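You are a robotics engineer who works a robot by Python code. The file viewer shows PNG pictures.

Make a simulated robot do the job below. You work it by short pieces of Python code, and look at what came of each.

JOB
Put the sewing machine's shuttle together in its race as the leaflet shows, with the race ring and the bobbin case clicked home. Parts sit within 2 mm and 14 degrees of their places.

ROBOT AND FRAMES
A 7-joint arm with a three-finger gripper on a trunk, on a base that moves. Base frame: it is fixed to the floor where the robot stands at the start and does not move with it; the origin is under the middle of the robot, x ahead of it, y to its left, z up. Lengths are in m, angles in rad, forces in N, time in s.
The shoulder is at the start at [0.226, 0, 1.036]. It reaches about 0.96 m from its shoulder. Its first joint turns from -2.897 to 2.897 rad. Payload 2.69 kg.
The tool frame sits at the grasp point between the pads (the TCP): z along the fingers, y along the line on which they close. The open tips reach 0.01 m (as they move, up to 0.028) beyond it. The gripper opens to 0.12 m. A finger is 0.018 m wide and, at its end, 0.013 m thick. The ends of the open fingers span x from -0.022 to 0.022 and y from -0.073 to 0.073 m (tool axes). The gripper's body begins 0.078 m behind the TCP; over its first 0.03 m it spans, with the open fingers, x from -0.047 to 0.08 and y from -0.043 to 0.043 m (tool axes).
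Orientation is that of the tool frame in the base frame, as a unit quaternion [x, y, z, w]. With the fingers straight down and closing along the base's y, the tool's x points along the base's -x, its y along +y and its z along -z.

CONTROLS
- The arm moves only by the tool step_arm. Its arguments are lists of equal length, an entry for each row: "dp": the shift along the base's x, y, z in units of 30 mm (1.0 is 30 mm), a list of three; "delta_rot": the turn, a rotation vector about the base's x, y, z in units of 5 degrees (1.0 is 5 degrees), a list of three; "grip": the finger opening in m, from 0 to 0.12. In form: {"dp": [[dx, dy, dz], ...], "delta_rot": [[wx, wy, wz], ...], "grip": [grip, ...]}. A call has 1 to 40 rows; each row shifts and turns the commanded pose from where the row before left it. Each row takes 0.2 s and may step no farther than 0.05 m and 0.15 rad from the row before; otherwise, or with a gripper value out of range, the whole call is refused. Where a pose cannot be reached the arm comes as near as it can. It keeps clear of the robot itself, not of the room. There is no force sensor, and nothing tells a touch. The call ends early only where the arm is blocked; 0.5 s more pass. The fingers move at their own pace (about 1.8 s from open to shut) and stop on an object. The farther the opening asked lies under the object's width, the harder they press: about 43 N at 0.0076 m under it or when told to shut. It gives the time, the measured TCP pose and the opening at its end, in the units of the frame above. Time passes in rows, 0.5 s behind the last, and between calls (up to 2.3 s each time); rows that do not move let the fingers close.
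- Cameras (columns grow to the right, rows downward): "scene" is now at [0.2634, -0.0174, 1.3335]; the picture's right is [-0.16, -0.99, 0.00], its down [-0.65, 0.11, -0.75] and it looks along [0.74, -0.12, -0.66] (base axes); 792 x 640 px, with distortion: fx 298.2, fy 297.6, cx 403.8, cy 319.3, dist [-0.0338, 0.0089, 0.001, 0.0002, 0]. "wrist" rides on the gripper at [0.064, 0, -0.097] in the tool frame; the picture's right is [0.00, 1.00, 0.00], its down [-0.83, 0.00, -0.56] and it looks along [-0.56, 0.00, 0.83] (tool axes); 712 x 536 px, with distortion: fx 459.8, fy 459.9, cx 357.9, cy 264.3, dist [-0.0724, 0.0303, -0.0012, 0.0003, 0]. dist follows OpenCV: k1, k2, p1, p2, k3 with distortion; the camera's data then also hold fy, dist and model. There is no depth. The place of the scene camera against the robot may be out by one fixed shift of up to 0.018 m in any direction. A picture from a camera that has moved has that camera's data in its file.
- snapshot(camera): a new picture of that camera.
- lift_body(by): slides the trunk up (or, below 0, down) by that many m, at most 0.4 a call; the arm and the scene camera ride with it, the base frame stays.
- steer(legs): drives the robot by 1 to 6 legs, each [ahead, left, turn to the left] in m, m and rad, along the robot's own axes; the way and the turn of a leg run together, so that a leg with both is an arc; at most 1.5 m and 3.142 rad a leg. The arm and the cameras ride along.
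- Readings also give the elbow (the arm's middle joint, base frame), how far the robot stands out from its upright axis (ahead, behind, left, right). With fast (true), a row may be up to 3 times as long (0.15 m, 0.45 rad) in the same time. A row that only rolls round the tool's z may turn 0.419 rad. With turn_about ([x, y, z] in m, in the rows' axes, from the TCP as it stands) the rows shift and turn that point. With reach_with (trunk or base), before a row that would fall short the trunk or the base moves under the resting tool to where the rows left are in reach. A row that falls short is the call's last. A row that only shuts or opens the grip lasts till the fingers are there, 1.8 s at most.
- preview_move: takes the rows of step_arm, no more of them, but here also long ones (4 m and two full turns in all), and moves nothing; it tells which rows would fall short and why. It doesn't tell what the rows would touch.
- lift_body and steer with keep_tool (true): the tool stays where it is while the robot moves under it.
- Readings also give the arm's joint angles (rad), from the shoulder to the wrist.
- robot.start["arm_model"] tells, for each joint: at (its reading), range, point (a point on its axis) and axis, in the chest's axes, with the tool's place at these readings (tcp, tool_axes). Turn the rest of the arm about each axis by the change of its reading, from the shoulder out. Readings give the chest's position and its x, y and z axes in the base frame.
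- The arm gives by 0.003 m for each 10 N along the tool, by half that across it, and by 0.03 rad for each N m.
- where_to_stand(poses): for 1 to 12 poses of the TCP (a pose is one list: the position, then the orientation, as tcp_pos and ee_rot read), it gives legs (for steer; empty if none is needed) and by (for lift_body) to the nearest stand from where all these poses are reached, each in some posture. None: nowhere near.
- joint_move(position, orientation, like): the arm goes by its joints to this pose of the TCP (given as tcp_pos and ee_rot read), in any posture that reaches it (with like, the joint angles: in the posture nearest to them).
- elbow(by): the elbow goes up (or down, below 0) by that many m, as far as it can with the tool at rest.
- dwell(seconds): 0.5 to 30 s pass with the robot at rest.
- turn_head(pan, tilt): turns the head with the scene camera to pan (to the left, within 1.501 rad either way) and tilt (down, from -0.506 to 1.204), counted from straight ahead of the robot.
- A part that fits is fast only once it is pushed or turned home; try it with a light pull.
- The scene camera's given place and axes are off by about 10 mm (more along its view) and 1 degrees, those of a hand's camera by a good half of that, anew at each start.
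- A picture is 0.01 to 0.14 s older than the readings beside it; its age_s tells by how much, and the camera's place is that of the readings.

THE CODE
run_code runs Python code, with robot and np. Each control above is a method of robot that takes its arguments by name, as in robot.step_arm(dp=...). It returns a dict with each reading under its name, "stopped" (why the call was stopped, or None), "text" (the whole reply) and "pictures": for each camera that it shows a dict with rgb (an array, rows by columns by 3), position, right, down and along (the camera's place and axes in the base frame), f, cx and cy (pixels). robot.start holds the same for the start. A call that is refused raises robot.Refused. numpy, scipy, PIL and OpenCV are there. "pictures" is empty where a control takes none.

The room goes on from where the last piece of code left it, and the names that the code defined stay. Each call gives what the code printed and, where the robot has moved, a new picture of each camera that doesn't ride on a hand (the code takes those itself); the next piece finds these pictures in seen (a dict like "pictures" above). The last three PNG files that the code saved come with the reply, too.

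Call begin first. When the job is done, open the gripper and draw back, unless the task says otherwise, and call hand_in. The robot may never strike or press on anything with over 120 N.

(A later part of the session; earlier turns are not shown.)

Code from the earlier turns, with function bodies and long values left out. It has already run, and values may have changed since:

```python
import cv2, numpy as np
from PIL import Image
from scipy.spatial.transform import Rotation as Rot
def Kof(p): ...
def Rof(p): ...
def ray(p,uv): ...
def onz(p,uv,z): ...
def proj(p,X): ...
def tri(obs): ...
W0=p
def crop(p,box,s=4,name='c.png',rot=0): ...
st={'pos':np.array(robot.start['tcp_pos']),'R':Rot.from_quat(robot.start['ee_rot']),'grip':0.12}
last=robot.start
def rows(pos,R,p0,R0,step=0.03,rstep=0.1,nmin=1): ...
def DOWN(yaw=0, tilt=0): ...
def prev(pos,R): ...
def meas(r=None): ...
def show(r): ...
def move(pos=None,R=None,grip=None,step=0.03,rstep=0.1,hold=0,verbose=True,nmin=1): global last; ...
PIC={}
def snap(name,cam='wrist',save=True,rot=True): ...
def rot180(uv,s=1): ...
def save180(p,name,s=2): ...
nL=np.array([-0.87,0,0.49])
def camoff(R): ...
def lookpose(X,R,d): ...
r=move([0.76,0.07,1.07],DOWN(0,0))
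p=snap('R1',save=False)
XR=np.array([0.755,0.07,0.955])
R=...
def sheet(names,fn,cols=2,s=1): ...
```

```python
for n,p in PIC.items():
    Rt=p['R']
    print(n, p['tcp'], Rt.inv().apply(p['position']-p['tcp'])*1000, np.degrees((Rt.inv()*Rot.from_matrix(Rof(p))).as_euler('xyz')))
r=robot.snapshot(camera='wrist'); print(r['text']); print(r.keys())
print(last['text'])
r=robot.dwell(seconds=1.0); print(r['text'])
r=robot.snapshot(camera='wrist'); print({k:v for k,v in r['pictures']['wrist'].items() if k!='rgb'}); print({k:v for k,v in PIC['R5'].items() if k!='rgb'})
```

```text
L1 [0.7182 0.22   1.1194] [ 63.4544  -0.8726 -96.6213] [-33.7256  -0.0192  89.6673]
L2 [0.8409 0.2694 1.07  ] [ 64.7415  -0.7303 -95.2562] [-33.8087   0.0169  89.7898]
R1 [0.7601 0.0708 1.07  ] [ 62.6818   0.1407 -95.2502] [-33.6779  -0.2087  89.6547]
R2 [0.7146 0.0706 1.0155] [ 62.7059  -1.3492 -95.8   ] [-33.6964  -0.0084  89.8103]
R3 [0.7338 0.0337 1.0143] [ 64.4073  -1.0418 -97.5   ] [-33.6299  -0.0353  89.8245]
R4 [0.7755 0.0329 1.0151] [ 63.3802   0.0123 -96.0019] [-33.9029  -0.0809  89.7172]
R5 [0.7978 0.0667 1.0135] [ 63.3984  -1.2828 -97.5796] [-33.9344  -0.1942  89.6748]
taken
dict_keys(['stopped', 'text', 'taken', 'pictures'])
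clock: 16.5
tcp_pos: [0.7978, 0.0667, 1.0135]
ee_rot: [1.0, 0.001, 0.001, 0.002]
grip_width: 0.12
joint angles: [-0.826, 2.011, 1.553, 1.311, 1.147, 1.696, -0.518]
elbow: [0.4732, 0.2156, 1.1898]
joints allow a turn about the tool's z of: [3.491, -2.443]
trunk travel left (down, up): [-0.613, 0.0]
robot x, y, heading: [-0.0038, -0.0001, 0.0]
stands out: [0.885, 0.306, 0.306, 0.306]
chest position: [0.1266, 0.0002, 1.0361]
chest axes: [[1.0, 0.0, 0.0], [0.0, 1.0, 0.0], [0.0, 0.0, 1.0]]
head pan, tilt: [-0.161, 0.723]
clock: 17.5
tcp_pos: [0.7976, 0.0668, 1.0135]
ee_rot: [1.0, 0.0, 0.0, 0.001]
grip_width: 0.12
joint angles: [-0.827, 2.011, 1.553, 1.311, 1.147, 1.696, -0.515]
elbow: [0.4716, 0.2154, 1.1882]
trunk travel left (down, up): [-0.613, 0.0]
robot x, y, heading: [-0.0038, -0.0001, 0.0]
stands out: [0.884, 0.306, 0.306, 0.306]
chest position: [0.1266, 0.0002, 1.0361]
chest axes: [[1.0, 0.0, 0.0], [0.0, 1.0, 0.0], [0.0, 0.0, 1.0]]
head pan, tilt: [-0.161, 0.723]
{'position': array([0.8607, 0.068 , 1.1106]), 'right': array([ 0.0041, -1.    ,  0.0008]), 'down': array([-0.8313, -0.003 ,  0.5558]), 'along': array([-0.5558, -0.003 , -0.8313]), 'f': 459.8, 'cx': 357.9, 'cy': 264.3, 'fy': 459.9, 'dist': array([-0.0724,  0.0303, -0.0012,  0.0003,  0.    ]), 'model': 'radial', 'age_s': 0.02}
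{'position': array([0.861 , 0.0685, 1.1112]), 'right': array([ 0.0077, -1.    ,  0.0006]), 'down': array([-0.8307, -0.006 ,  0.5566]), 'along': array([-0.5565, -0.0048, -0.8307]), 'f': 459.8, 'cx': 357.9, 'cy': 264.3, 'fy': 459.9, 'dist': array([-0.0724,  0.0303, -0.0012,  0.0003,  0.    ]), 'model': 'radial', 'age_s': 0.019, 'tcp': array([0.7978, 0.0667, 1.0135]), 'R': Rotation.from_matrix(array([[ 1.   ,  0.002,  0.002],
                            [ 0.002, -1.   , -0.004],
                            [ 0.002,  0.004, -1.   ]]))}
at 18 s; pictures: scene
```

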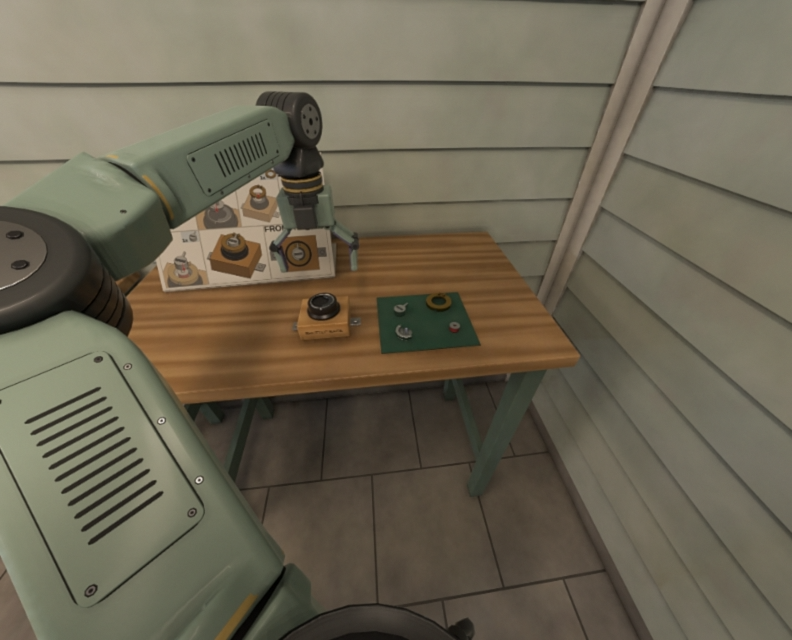

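```python
AM=robot.start['arm_model']
def FK(r):
    q=np.array(r['joint angles']); Rm=Rot.identity(); t=np.zeros(3)
    for i in range(7):
        a=np.array(AM['axis'][i]);a=a/np.linalg.norm(a); c=np.array(AM['point'][i])
        Ri=Rot.from_rotvec(a*(q[i]-AM['at'][i]))
        t=t+Rm.apply(c-Ri.apply(c)); Rm=Rm*Ri
    P=t+Rm.apply(AM['tcp']); Rt=Rm*Rot.from_matrix(np.array(AM['tool_axes']).T)
    return P,Rt
def snap(name,cam='wrist',save=False):
    r=robot.snapshot(camera=cam); p=dict(r['pictures'][cam])
    p['tcp'],p['R']=meas(); p['read']={k:v for k,v in last.items() if k not in('pictures','text')}
    p['cmd']=(st['pos'].copy(),st['R'])
    PIC[name]=p
    if save: Image.fromarray(p['rgb']).save(name+'.png')
    return p
last=r=robot.dwell(seconds=0.5); snap('R5b')
def TR(yaw,tilt):
    # tilt about base y (fingers ahead), after yaw
    return Rot.from_euler('y',-tilt,degrees=True)*DOWN(yaw,0)
for nm,R,d in [('R6',TR(180,33),0.17),('R7',TR(180,15),0.24),('R8',TR(240,0),0.19),('R9',TR(290,0),0.19)]:
    P=lookpose(XR,R,d)
    move(P,R,hold=3); snap(nm)
    print('   fk-cmd',(FK(last)[0]+np.array([0.1262,-0.001,1.036])-P)*1000,'cam-cmd',(PIC[nm]['position']-P-camoff(R))*1000, last['chest position'])
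sheet(['R6','R7','R8','R9'],'a.png')
crop(PIC['R6'],(240,150,480,390),4,'b.png')
```

```text
t 19.9 tcp [0.7562 0.0672 1.0073] err [-0.2851 -2.8    -1.4503] rerr [ 0.03 -0.24 -0.11] g 0.12 stop None q [-1.253, 1.873, 1.293, 2.03, 1.614, 1.288, -0.881]
   fk-cmd [-0.2904 -2.0142 -2.7954] cam-cmd [-1.63   -0.6    -2.3583] [0.1257, -0.0004, 1.0373]
t 21.4 tcp [0.7967 0.0683 1.0714] err [ 1.1395 -1.7    -0.5218] rerr [-0.07 -0.06 -0.36] g 0.12 stop None q [-0.953, 1.946, 1.278, 1.496, 1.36, 1.66, -0.621]
   fk-cmd [ 0.6265 -1.7618 -3.512 ] cam-cmd [-0.3743 -0.9    -1.4811] [0.1257, -0.0004, 1.0376]
t 24.3 tcp [0.7761 0.1062 1.0147] err [ 0.28    0.1387 -1.19  ] rerr [ 0.43 -0.28 -0.25] g 0.12 stop None q [-0.934, 1.955, 1.459, 1.388, 1.215, 1.742, -1.548]
   fk-cmd [ 0.9738 -1.6931 -3.2656] cam-cmd [ 0.88   -1.3869 -3.19  ] [0.1257, -0.0004, 1.0376]
t 26.8 tcp [0.7428 0.1079 1.0155] err [ 2.0417 -1.2288 -0.39  ] rerr [ 0.07  0.09 -0.3 ] g 0.12 stop None q [-1.035, 1.991, 1.445, 1.525, 1.152, 1.707, -2.461]
   fk-cmd [ 1.8113 -3.2909 -2.3257] cam-cmd [ 1.531  -1.9691 -0.79  ] [0.1247, 0.0004, 1.0364]
at 27 s; pictures: scene, a.png, b.png
```

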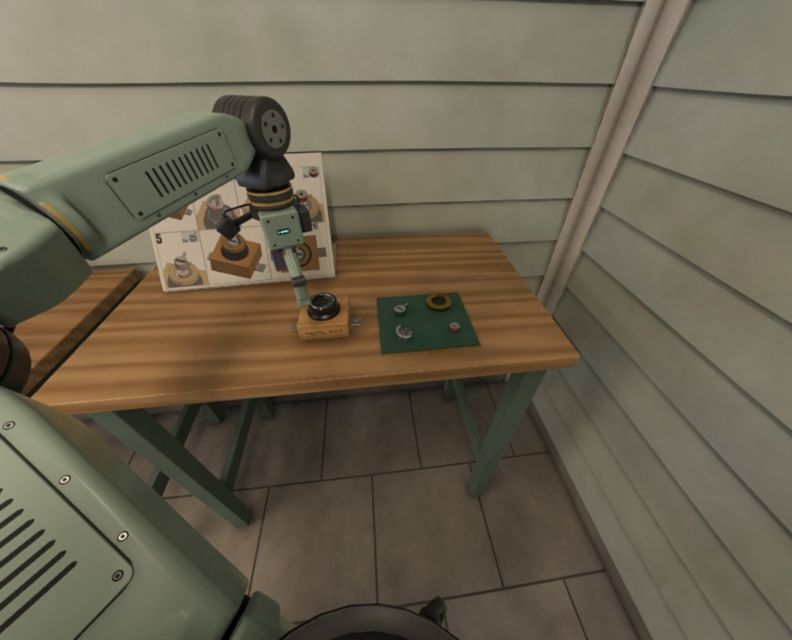

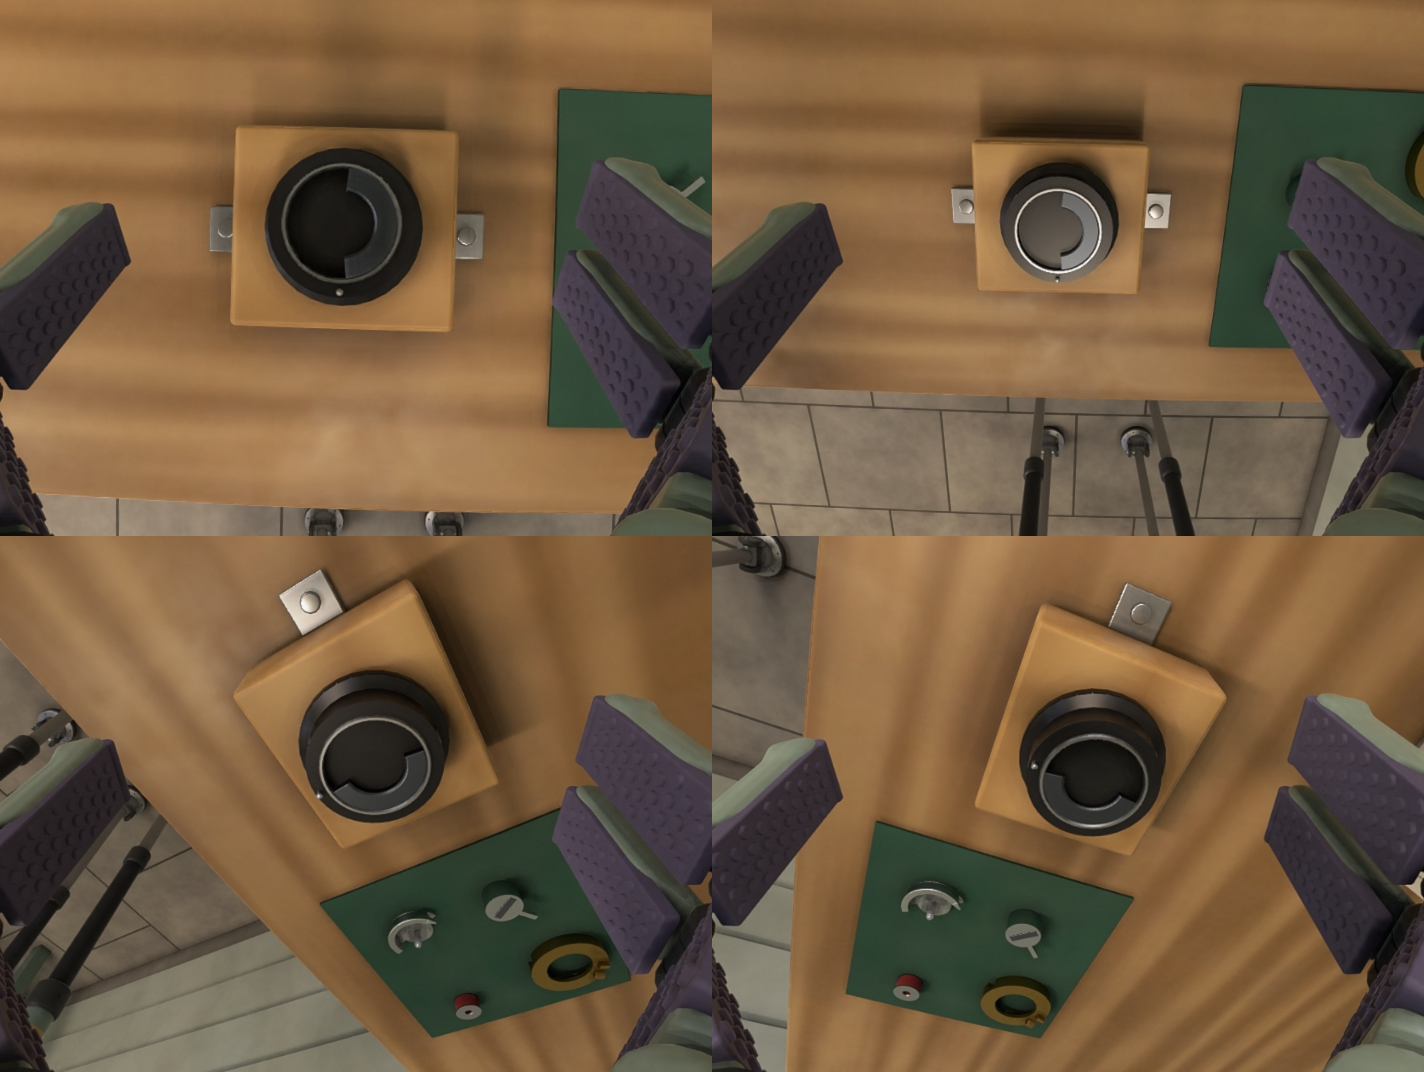

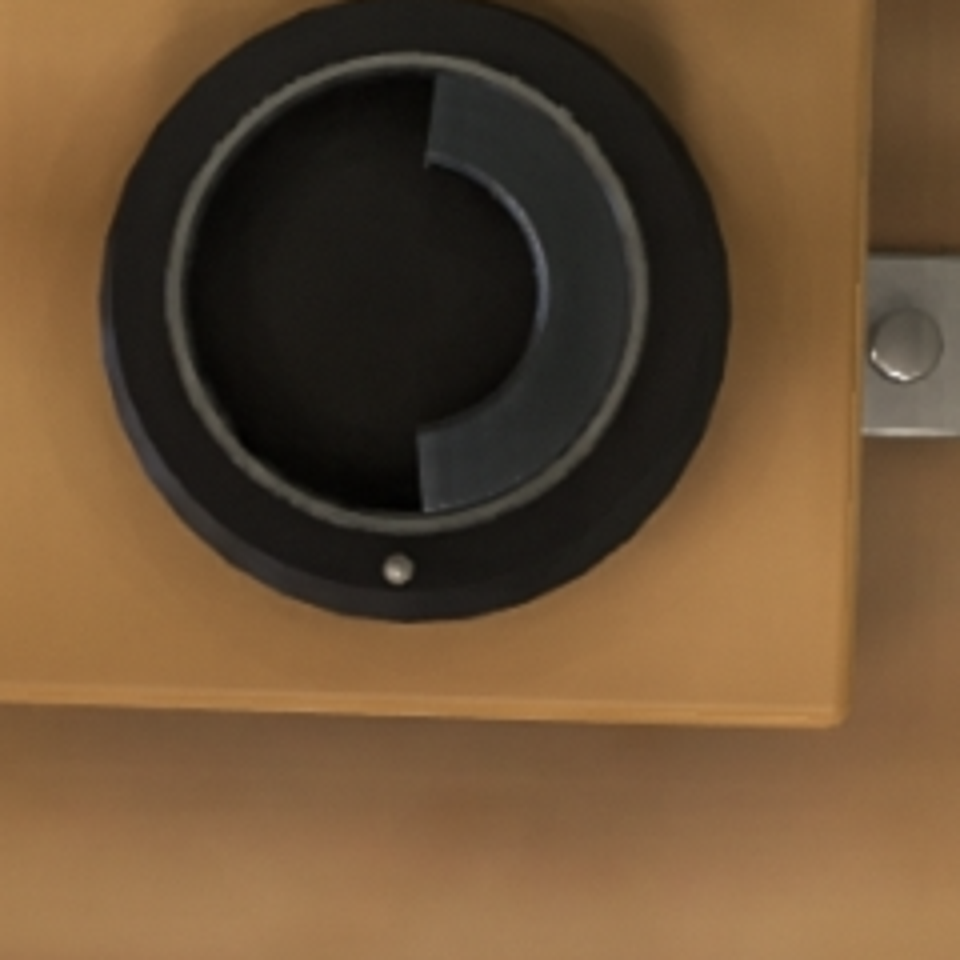

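```python
from scipy.optimize import least_squares
def off(d,ox,oy): return {k:(v[0]-ox,v[1]-oy) for k,v in d.items()}
OBS={
'R2':dict(pin=(358,218),MFL=(185,312),rbn=(227,185),rbf=(230,224),lbn=(489,193),lbf=(484,231)),
'R3':off(dict(pin=(1092,243),MFL=(797,97),rbn=(992,75),rbf=(953,98)),712,0),
'R4':off(dict(pin=(372,805),MNL=(613,639),rbf=(384,582),rbn=(423,603)),0,536),
'R5':off(dict(pin=(1051,810),MNL=(1225,851),MFL=(1307,540),rbf=(1195,683),rbn=(1191,725),lbf=(918,675),lbn=(923,717)),712,536),
'R6':dict(pin=(339,292),MFL=(559,89),MNL=(548,426),rbf=(484,214),rbn=(482,259),lbf=(211,206),lbn=(210,251)),
'R7':off(dict(pin=(1057,279),MFL=(1243,85),MNL=(1210,346),rbf=(1171,194),rbn=(1168,228),lbf=(951,188),lbn=(954,222)),712,0),
'R8':off(dict(pin=(320,795),MNL=(321,903),MNR=(433,1037),lbf=(322,570),lbn=(279,594)),0,536),
'R9':off(dict(pin=(1034,766),MNL=(877,821),MFL=(1133,897),MNR=(847,993),MFR=(1040,1038),lbf=(1172,599),lbn=(1128,583)),712,536),
'R1':{k:rot180(v,2) for k,v in dict(pin=(706,923),MFL=(1031,647),rbf=(941,841),rbn=(948,918),lbf=(477,825),lbn=(466,903)).items()},
}
PIC['W0']=dict(W0); PIC['W0']['tcp']=np.array(robot.start['tcp_pos']); PIC['W0']['R']=Rot.from_quat(robot.start['ee_rot'])
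OBS['W0']=dict(MFL=(525,431),MFR=(365,429),MNR=(372,320),MNL=(561,323))
# commanded poses
CMD={'W0':(np.array(robot.start['tcp_pos']),Rot.from_quat(robot.start['ee_rot'])),'R1':(np.array([0.76,0.07,1.07]),DOWN(0,0))}
for nm,yaw in [('R2',0),('R3',60),('R4',120),('R5',180)]:
    R=DOWN(yaw,0); CMD[nm]=(lookpose(XR,R,0.19),R)
for nm in ['R6','R7','R8','R9']: CMD[nm]=PIC[nm]['cmd']
for n in CMD: PIC[n]['cmd']=CMD[n]
keys=sorted({k for o in OBS.values() for k in o})
X0={k:tri([(PIC[n],o[k]) for n,o in OBS.items() if k in o])[0] for k in keys}
RC0=Rot.from_euler('xyz',[-33.75,0,90],degrees=True); TC0=np.array([0.064,0,-0.097])
KW=Kof(W0);DW=np.array(W0['dist'])
def projc(C,Rc,X):
    Xc=(np.array(X,float).reshape(-1,3)-C)@Rc
    x=Xc[:,0]/Xc[:,2];y=Xc[:,1]/Xc[:,2];r2=x*x+y*y;k1,k2,p1,p2,k3=DW
    f=1+k1*r2+k2*r2*r2
    return np.stack([KW[0,0]*(x*f+2*p1*x*y+p2*(r2+2*x*x))+KW[0,2],KW[1,1]*(y*f+p1*(r2+2*y*y)+2*p2*x*y)+KW[1,2]],1)
def solve(src):
    def res(v):
        tc=TC0+v[:3]; Rc=RC0*Rot.from_rotvec(v[3:6]); out=[]
        for n,o in OBS.items():
            p=PIC[n]
            if src=='cmd': P,R=p['cmd']
            elif src=='tcp': P,R=p['tcp'],p['R']
            else:
                R=Rot.from_matrix(Rof(p))*RC0.inv(); P=p['position']-R.apply(TC0)
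            for k,uv in o.items():
                i=keys.index(k)
                out.append(projc(P+R.apply(tc),(R*Rc).as_matrix(),v[6+3*i:9+3*i])[0]-uv)
        return np.concatenate(out+[v[:3]/0.01])
    s=least_squares(res,np.concatenate([np.zeros(6)]+[X0[k] for k in keys]))
    print(src,'rms',np.sqrt(np.mean(s.fun**2)),s.x[:3]*1000,np.degrees(s.x[3:6]))
    return s
for src in ['cmd','tcp','cam']:
    s=solve(src)
    print({k:s.x[6+3*i:9+3*i] for i,k in enumerate(keys)})
```

```text
cmd rms 1.5065289446621832 [-3.7611  4.735  -1.8021] [ 0.3703 -0.3235 -0.2522]
{'MFL': array([ 0.8448, -0.0392,  0.8839]), 'MFR': array([ 0.8414, -0.2401,  0.8826]), 'MNL': array([ 0.6659, -0.0354,  0.8835]), 'MNR': array([ 0.6623, -0.235 ,  0.8842]), 'lbf': array([0.7816, 0.1448, 0.8841]), 'lbn': array([0.7585, 0.1451, 0.8839]), 'pin': array([0.7415, 0.0737, 0.948 ]), 'rbf': array([0.7777, 0.0012, 0.885 ]), 'rbn': array([0.755 , 0.0012, 0.8832])}
tcp rms 1.2949405496554622 [-3.4618  2.8901  1.9948] [-0.0265 -0.1759 -0.711 ]
{'MFL': array([ 0.8455, -0.0383,  0.8832]), 'MFR': array([ 0.8418, -0.2388,  0.8832]), 'MNL': array([ 0.6674, -0.0363,  0.8808]), 'MNR': array([ 0.6636, -0.2345,  0.8822]), 'lbf': array([0.7816, 0.1435, 0.8814]), 'lbn': array([0.7587, 0.1437, 0.8812]), 'pin': array([0.7423, 0.0727, 0.9449]), 'rbf': array([0.7791, 0.001 , 0.8838]), 'rbn': array([0.7567, 0.0009, 0.8821])}
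cam rms 1.0595136890245536 [-2.0763  3.6035  1.7365] [-0.1538 -0.2345 -0.3815]
{'MFL': array([ 0.8455, -0.0388,  0.8819]), 'MFR': array([ 0.8424, -0.24  ,  0.8819]), 'MNL': array([ 0.6669, -0.0363,  0.8802]), 'MNR': array([ 0.6639, -0.2362,  0.8807]), 'lbf': array([0.7818, 0.1437, 0.8817]), 'lbn': array([0.7589, 0.1439, 0.8814]), 'pin': array([0.7423, 0.0728, 0.9442]), 'rbf': array([0.7786, 0.0009, 0.883 ]), 'rbn': array([0.7562, 0.0008, 0.8814])}
at 27 s; pictures: none, as the robot has not moved
```

```python
HE={'t':TC0+s.x[:3],'R':RC0*Rot.from_rotvec(s.x[3:6])}
def fix(p):
    R=Rot.from_matrix(Rof(p))*RC0.inv(); P=p['position']-R.apply(TC0)
    q=dict(p); q['position']=P+R.apply(HE['t']); M=(R*HE['R']).as_matrix()
    q['right'],q['down'],q['along']=M.T; q['P']=P; q['Rt']=R
    return q
f8,f9=fix(PIC['R8']),fix(PIC['R9'])
parts={}
for k,a,b in [('hook',(417,944),(930,916)),('case',(505,908),(1023,935)),('ring',(570,966),(1016,1003)),('bob',(468,1012),(906,993))]:
    X,e=tri([(f8,(a[0],a[1]-536)),(f9,(b[0]-712,b[1]-536))]); print(k,X,e); parts[k]=X
move([0.75,-0.05,1.03],TR(180,20))
for k in ['hook','case','ring','bob']:
    R=TR(180,33); X=parts[k].copy(); X[2]=0.895
    move(lookpose(X,R,0.16),R,hold=3); snap(k+'1')
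sheet([k+'1' for k in ['hook','case','ring','bob']],'a.png')
```

```text
hook [ 0.7159 -0.09    0.8971] [array([0.2, 0.6]), array([ 0.2, -0.6])]
case [ 0.7816 -0.0889  0.8944] [array([0.1, 0.4]), array([ 0.1, -0.4])]
ring [ 0.8033 -0.184   0.8875] [array([-0. , -0.1]), array([-0. ,  0.1])]
bob [ 0.7134 -0.1944  0.8932] [array([0.2, 0.6]), array([ 0.2, -0.6])]
t 31.2 tcp [ 0.7521 -0.053   1.0296] err [ 2.1 -3.  -0.4] rerr [ 0.27 -0.15 -0.19] g 0.12 stop None q [-0.874, 1.923, 1.272, 1.827, 1.454, 1.573, -1.012]
t 32.7 tcp [ 0.7194 -0.0914  0.9393] err [ 2.1931 -1.4032  0.5472] rerr [0.19 0.01 0.17] g 0.12 stop None q [-0.901, 1.866, 1.424, 2.201, 1.815, 1.386, -1.386]
t 34.0 tcp [ 0.7835 -0.0906  0.9365] err [ 0.5564 -1.7085 -2.2528] rerr [0.22 0.01 0.07] g 0.12 stop None q [-0.82, 1.84, 1.482, 1.993, 1.834, 1.339, -1.255]
t 35.5 tcp [ 0.8063 -0.1857  0.9393] err [ 1.6377 -1.6611  0.5472] rerr [0.19 0.01 0.17] g 0.12 stop None q [-0.543, 1.852, 1.536, 1.815, 1.848, 1.384, -1.335]
t 37.0 tcp [ 0.7158 -0.1952  0.9363] err [ 1.0295 -0.7906 -2.4528] rerr [0.19 0.01 0.17] g 0.12 stop None q [-0.592, 1.89, 1.482, 2.089, 1.827, 1.464, -1.555]
at 37 s; pictures: scene, a.png
```

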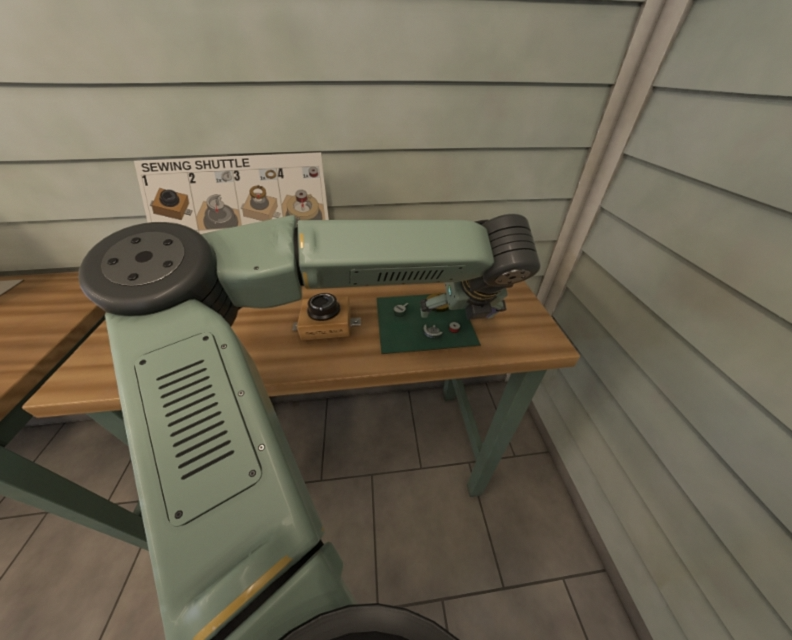

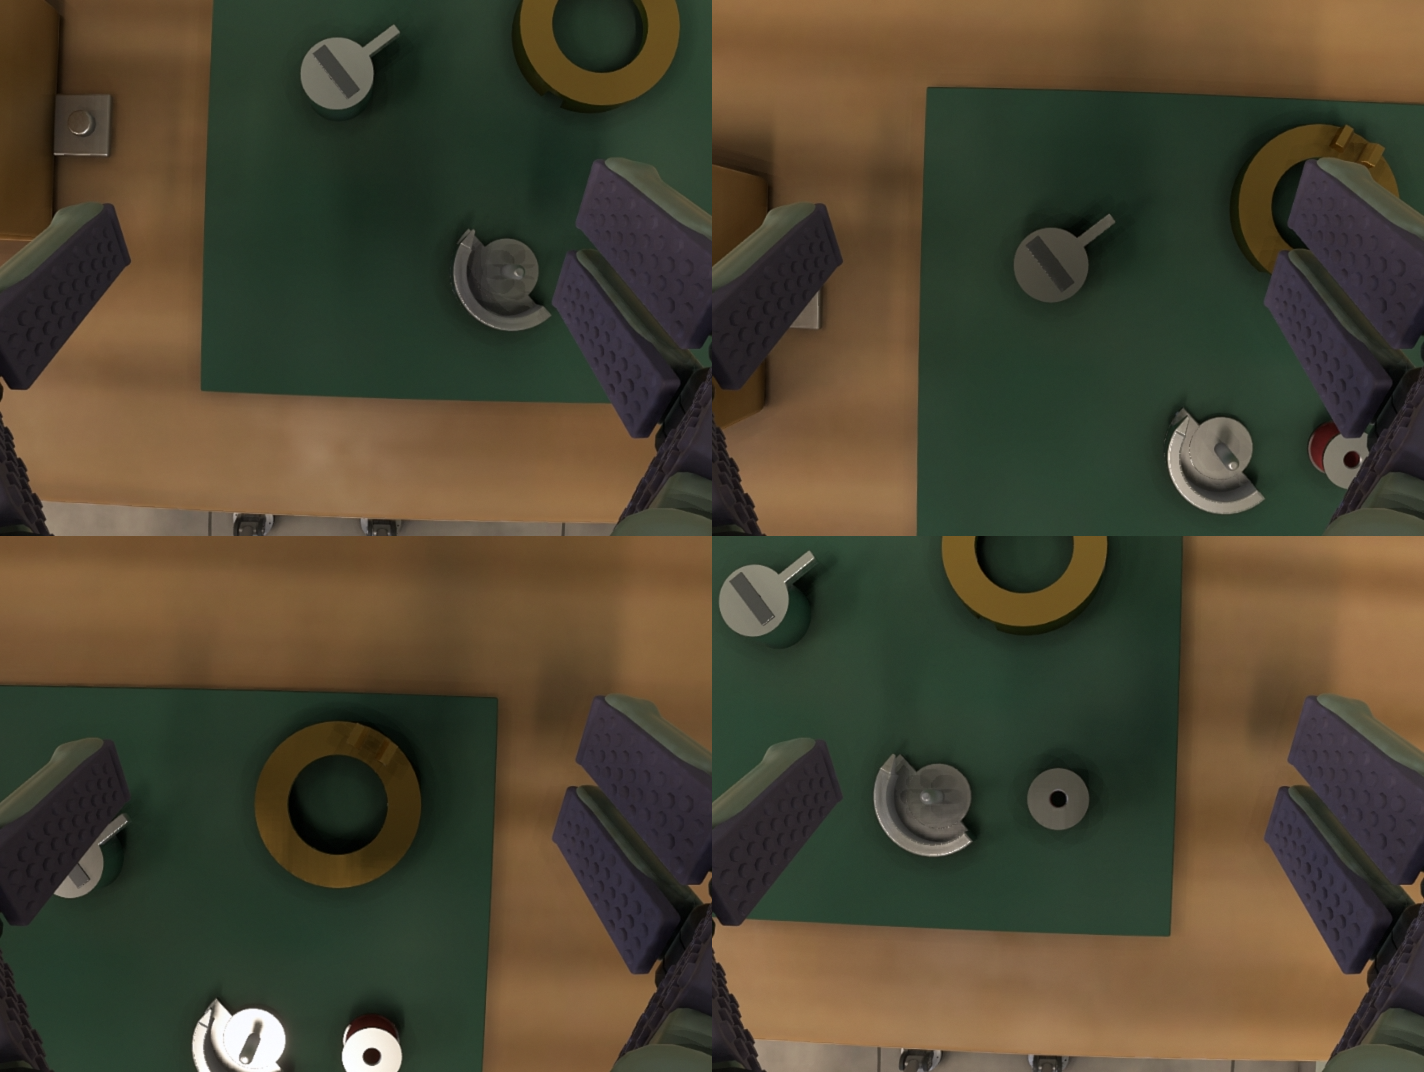

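```python
h1,b1,c1=fix(PIC['hook1']),fix(PIC['bob1']),fix(PIC['case1'])
X,e=tri([(h1,(516,272)),(b1,(926-712,799-536)),(c1,(1232-712,465))]); print('post top',X,e)
XH=np.array([X[0],X[1],0.893])
move(st['pos']+[0,0,0.04])
for nm,R,d in [('hook2',TR(180,33),0.16),('hook3',TR(180,-12),0.17),('hook4',DOWN(100,10),0.17),('hook5',DOWN(20,15),0.17)]:
    move(lookpose(XH,R,d),R,hold=3); snap(nm)
def sheetc(items,fn,half=80,s=4,cols=2):
    ims=[]
    for n,X in items:
        p=PIC[n]; 
        u=proj(fix(p),X)[0] if len(X)==3 else X
        x0,y0=int(u[0]-half),int(u[1]-half)
        im=Image.fromarray(p['rgb']).crop((x0,y0,x0+2*half,y0+2*half)).resize((2*half*s,2*half*s),Image.BICUBIC)
        ims.append(np.array(im)); print(n,'origin',x0,y0)
    while len(ims)%cols: ims.append(np.zeros_like(ims[0]))
    a=np.vstack([np.hstack(ims[i:i+cols]) for i in range(0,len(ims),cols)])
    a=(255*(a/255.)**0.75).astype(np.uint8)
    Image.fromarray(a).save(fn)
sheetc([(n,XH) for n in ['hook2','hook3','hook4','hook5']],'a.png',half=70,s=4)
sheet(['hook2','hook3','hook4','hook5'],'b.png')
```

```text
post top [ 0.7127 -0.1488  0.895 ] [array([0.2, 2.1]), array([-0.3, -1.7]), array([ 0. , -0.5])]
t 37.9 tcp [ 0.7164 -0.1967  0.9788] err [ 1.6295 -2.2906  0.0472] rerr [0.11 0.12 0.03] g 0.12 stop None q [-0.595, 1.902, 1.381, 2.049, 1.763, 1.534, -1.496]
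t 39.2 tcp [ 0.7142 -0.1513  0.9351] err [ 0.1242 -2.4853 -1.6528] rerr [ 0.14  0.01 -0.08] g 0.12 stop None q [-0.719, 1.841, 1.44, 2.154, 1.848, 1.471, -1.489]
t 41.5 tcp [ 0.7516 -0.1509  0.9301] err [-0.1852 -2.0853  0.1429] rerr [-0.15 -0.29 -0.33] g 0.12 stop None q [-0.433, 1.785, 1.51, 1.349, 1.204, 1.798, -0.955]
t 45.0 tcp [ 0.7181 -0.189   0.9319] err [-1.182  -3.015   0.6023] rerr [ 0.05 -0.29 -0.17] g 0.12 stop None q [-0.368, 1.826, 1.503, 1.548, 1.356, 1.812, 0.209]
t 48.5 tcp [ 0.6756 -0.1647  0.9287] err [ 1.3413 -1.8837  0.8376] rerr [0.21 0.34 0.01] g 0.12 stop None q [-0.586, 1.805, 1.396, 1.988, 1.541, 1.688, 1.386]
hook2 origin 272 195
hook3 origin 276 194
hook4 origin 277 196
hook5 origin 284 191
at 49 s; pictures: scene, a.png, b.png
```

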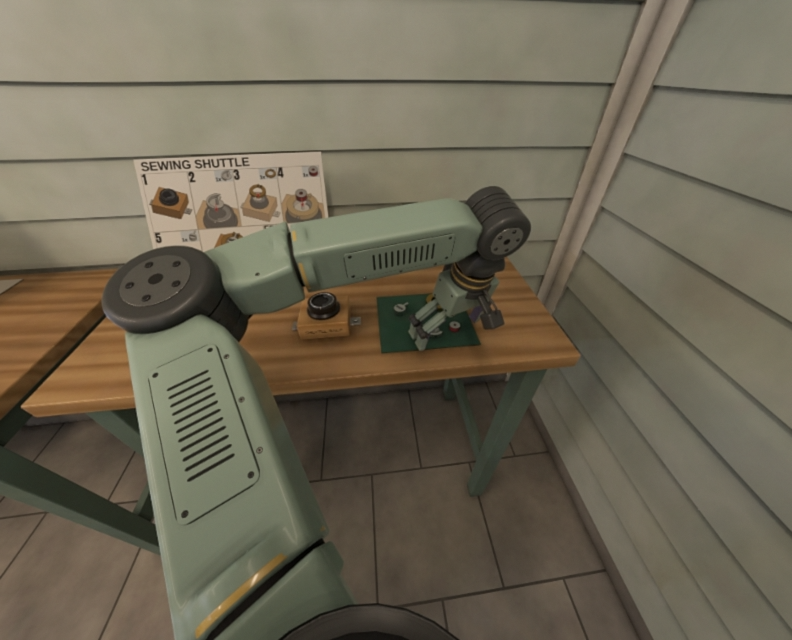

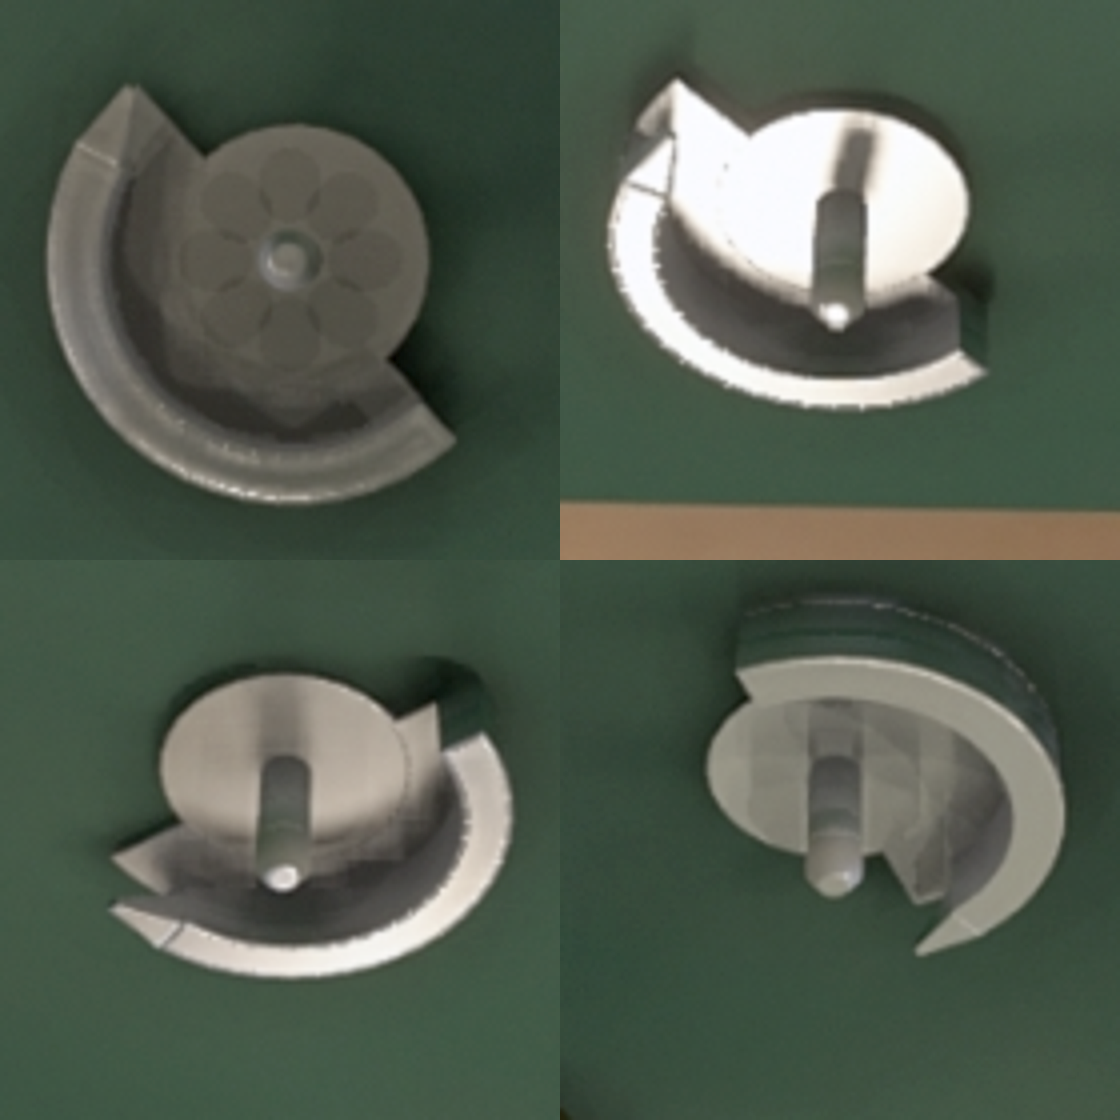

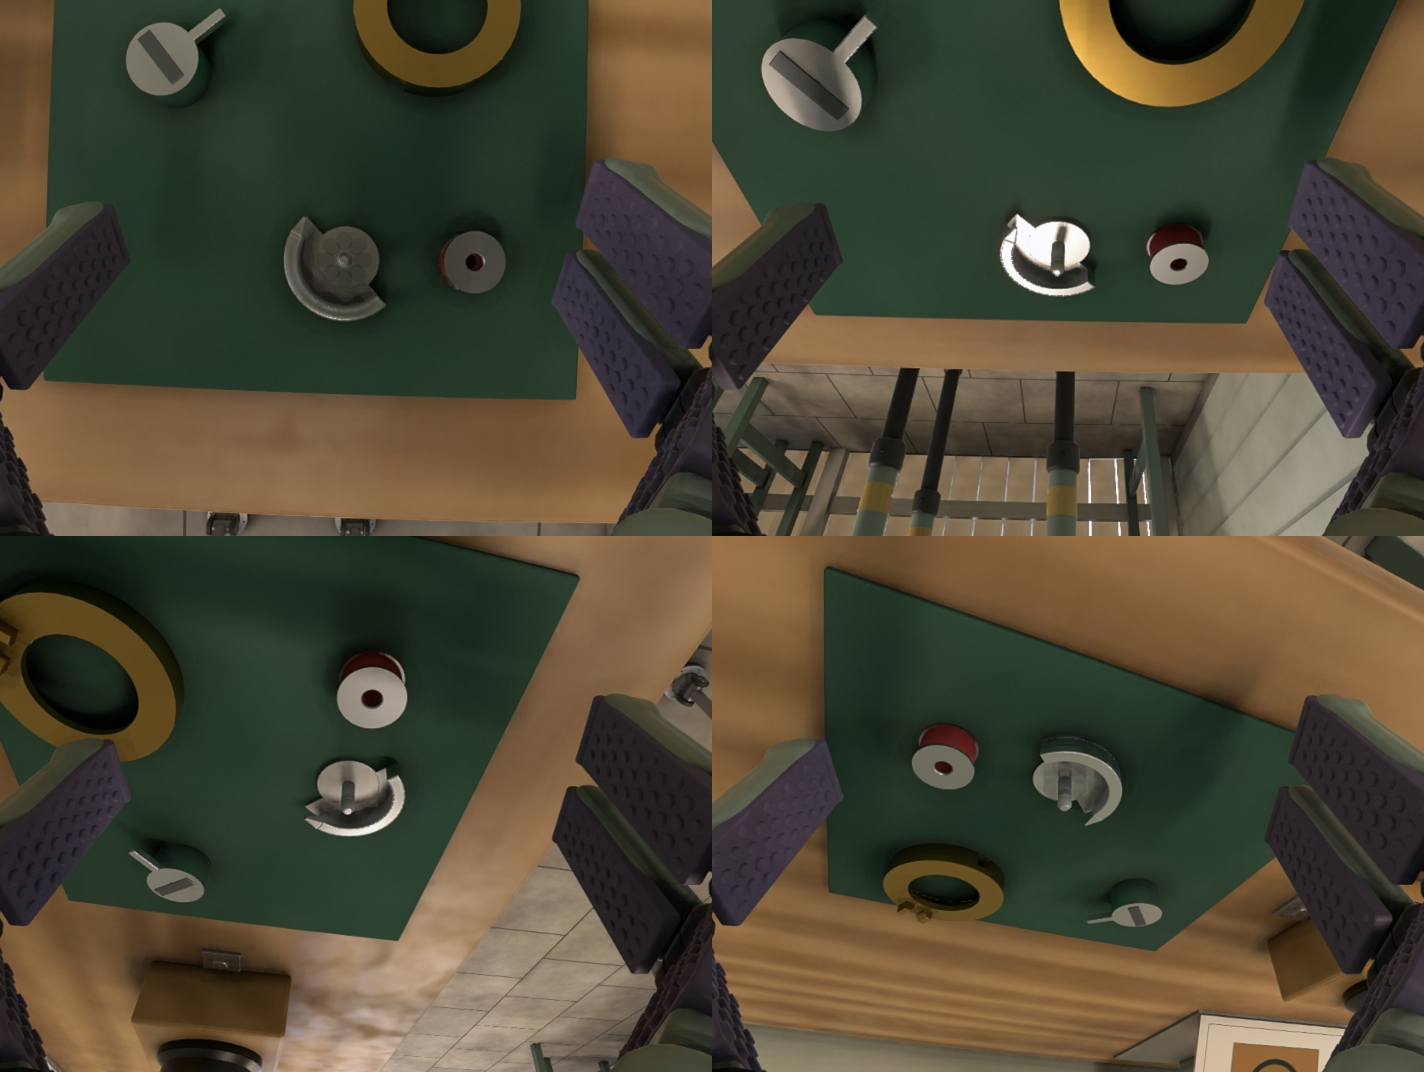

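```python
move(st['pos']+[0,0,0.08])
move([0.66,-0.25,1.05],DOWN(0,0))
for g in [0.06,0.04,0.02,0.0]:
    move(grip=g,hold=2); snap('g%d'%int(g*1000))
sheet(['g60','g40','g20','g0'],'a.png')
```

```text
t 49.6 tcp [ 0.676  -0.1651  1.0103] err [ 1.7413 -2.2837  2.4376] rerr [0.21 0.34 0.01] g 0.12 stop None q [-0.572, 1.892, 1.258, 1.885, 1.422, 1.796, 1.445]
t 51.0 tcp [ 0.6623 -0.2517  1.0482] err [ 2.3 -1.7 -1.8] rerr [ 0.    0.23 -0.11] g 0.12 stop None q [-0.316, 1.901, 1.248, 1.562, 1.223, 1.876, 1.791]
t 52.5 tcp [ 0.6612 -0.2518  1.0481] err [ 1.2 -1.8 -1.9] rerr [ 0.    0.23 -0.23] g 0.0597 stop None q [-0.318, 1.901, 1.248, 1.564, 1.223, 1.878, 1.791]
t 53.7 tcp [ 0.6612 -0.2518  1.048 ] err [ 1.2 -1.8 -2. ] rerr [ 0.    0.23 -0.23] g 0.04 stop None q [-0.318, 1.901, 1.248, 1.564, 1.223, 1.878, 1.791]
t 54.9 tcp [ 0.6612 -0.2518  1.048 ] err [ 1.2 -1.8 -2. ] rerr [ 0.    0.23 -0.23] g 0.0199 stop None q [-0.318, 1.901, 1.248, 1.564, 1.223, 1.878, 1.791]
t 56.1 tcp [ 0.6612 -0.2518  1.048 ] err [ 1.2 -1.8 -2. ] rerr [ 0.    0.23 -0.23] g 0.0 stop None q [-0.318, 1.901, 1.248, 1.564, 1.223, 1.878, 1.791]
at 56 s; pictures: scene, a.png
```

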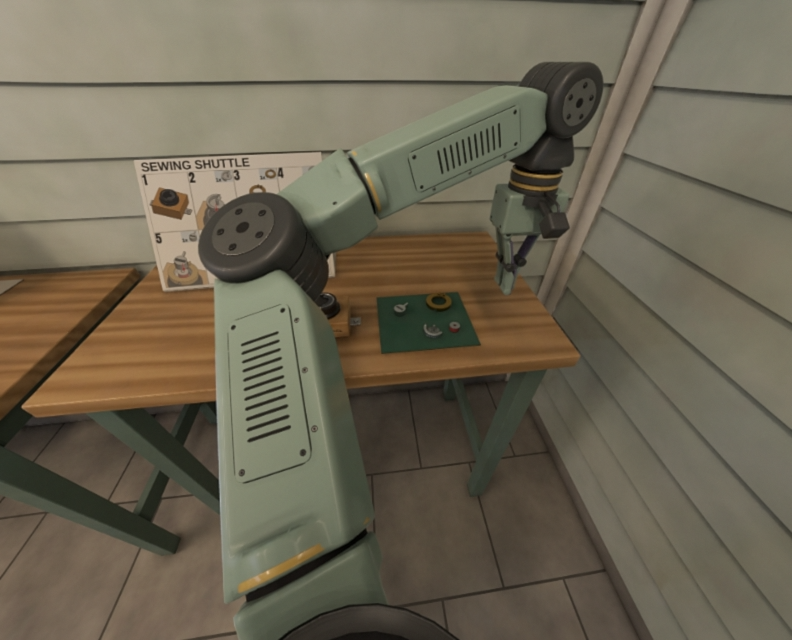

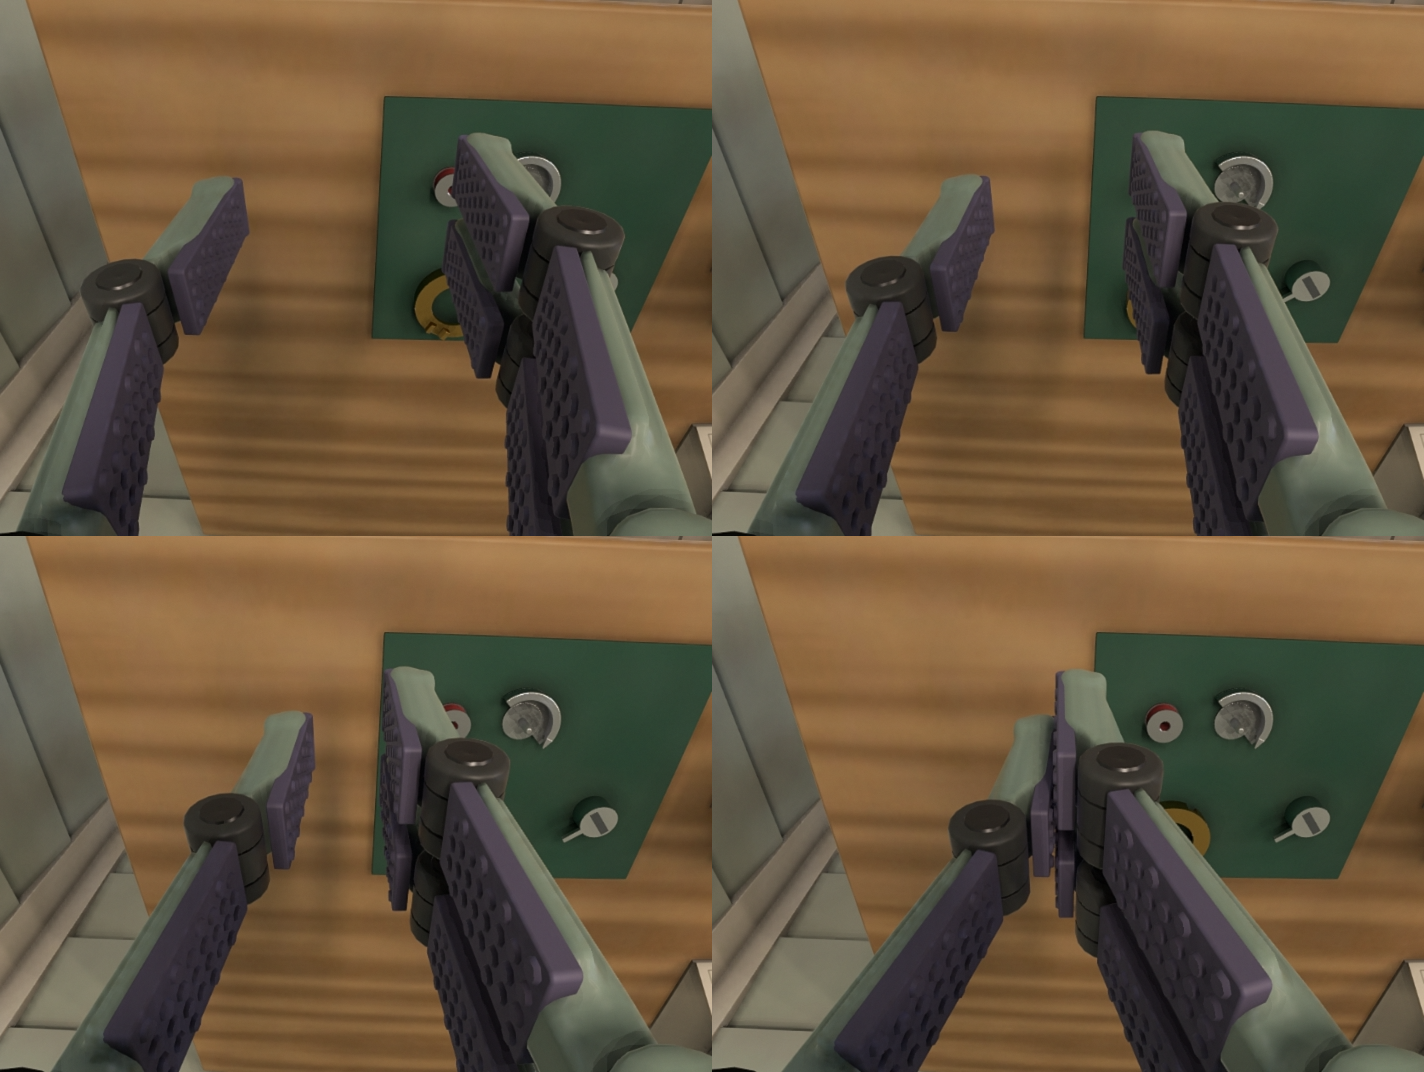

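```python
def toolcam():
    M=HE['R'].as_matrix(); q=dict(W0); q['position']=HE['t']; q['right'],q['down'],q['along']=M.T; return q
def ony(uv,y):
    q=toolcam(); d=ray(q,uv); return (q['position']+d*(y-q['position'][1])/d[1])*1000
print('120',[ony(u,-0.06) for u in [(112,204),(130,262)]],[ony(u,0.06) for u in [(596,160),(577,226),(570,252),(553,301)]])
print('60',[ony(u,-0.03) for u in [(242,179),(249,233)]],[ony(u,0.03) for u in [(458,136),(453,195),(449,221),(445,268)]])
sheetc([('g60',(230,230)),('g60',(470,230)),('g20',(350,230)),('g0',(350,230))],'a.png',half=120,s=3)
sheetc([('R2',(90,270)),('R2',(600,250))],'b.png',half=120,s=3)
```

```text
120 [array([ 10.0776, -60.    ,   8.743 ]), array([ -7.5887, -60.    ,   8.4816])] [array([22.5989, 60.    ,  8.6143]), array([ 4.685, 60.   ,  8.364]), array([-3.0447, 60.    ,  7.9414]), array([-20.6148,  60.    ,   8.9947])]
60 [array([  9.5544, -30.    ,  25.6465]), array([ -7.6515, -30.    ,  24.8306])] [array([21.8737, 30.    , 26.9603]), array([ 5.6827, 30.    , 24.0683]), array([-3.2238, 30.    , 25.0135]), array([-18.168 ,  30.    ,  22.1625])]
g60 origin 110 110
g60 origin 350 110
g20 origin 230 110
g0 origin 230 110
R2 origin -30 150
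R2 origin 480 130
at 56 s; pictures: a.png, b.png
```

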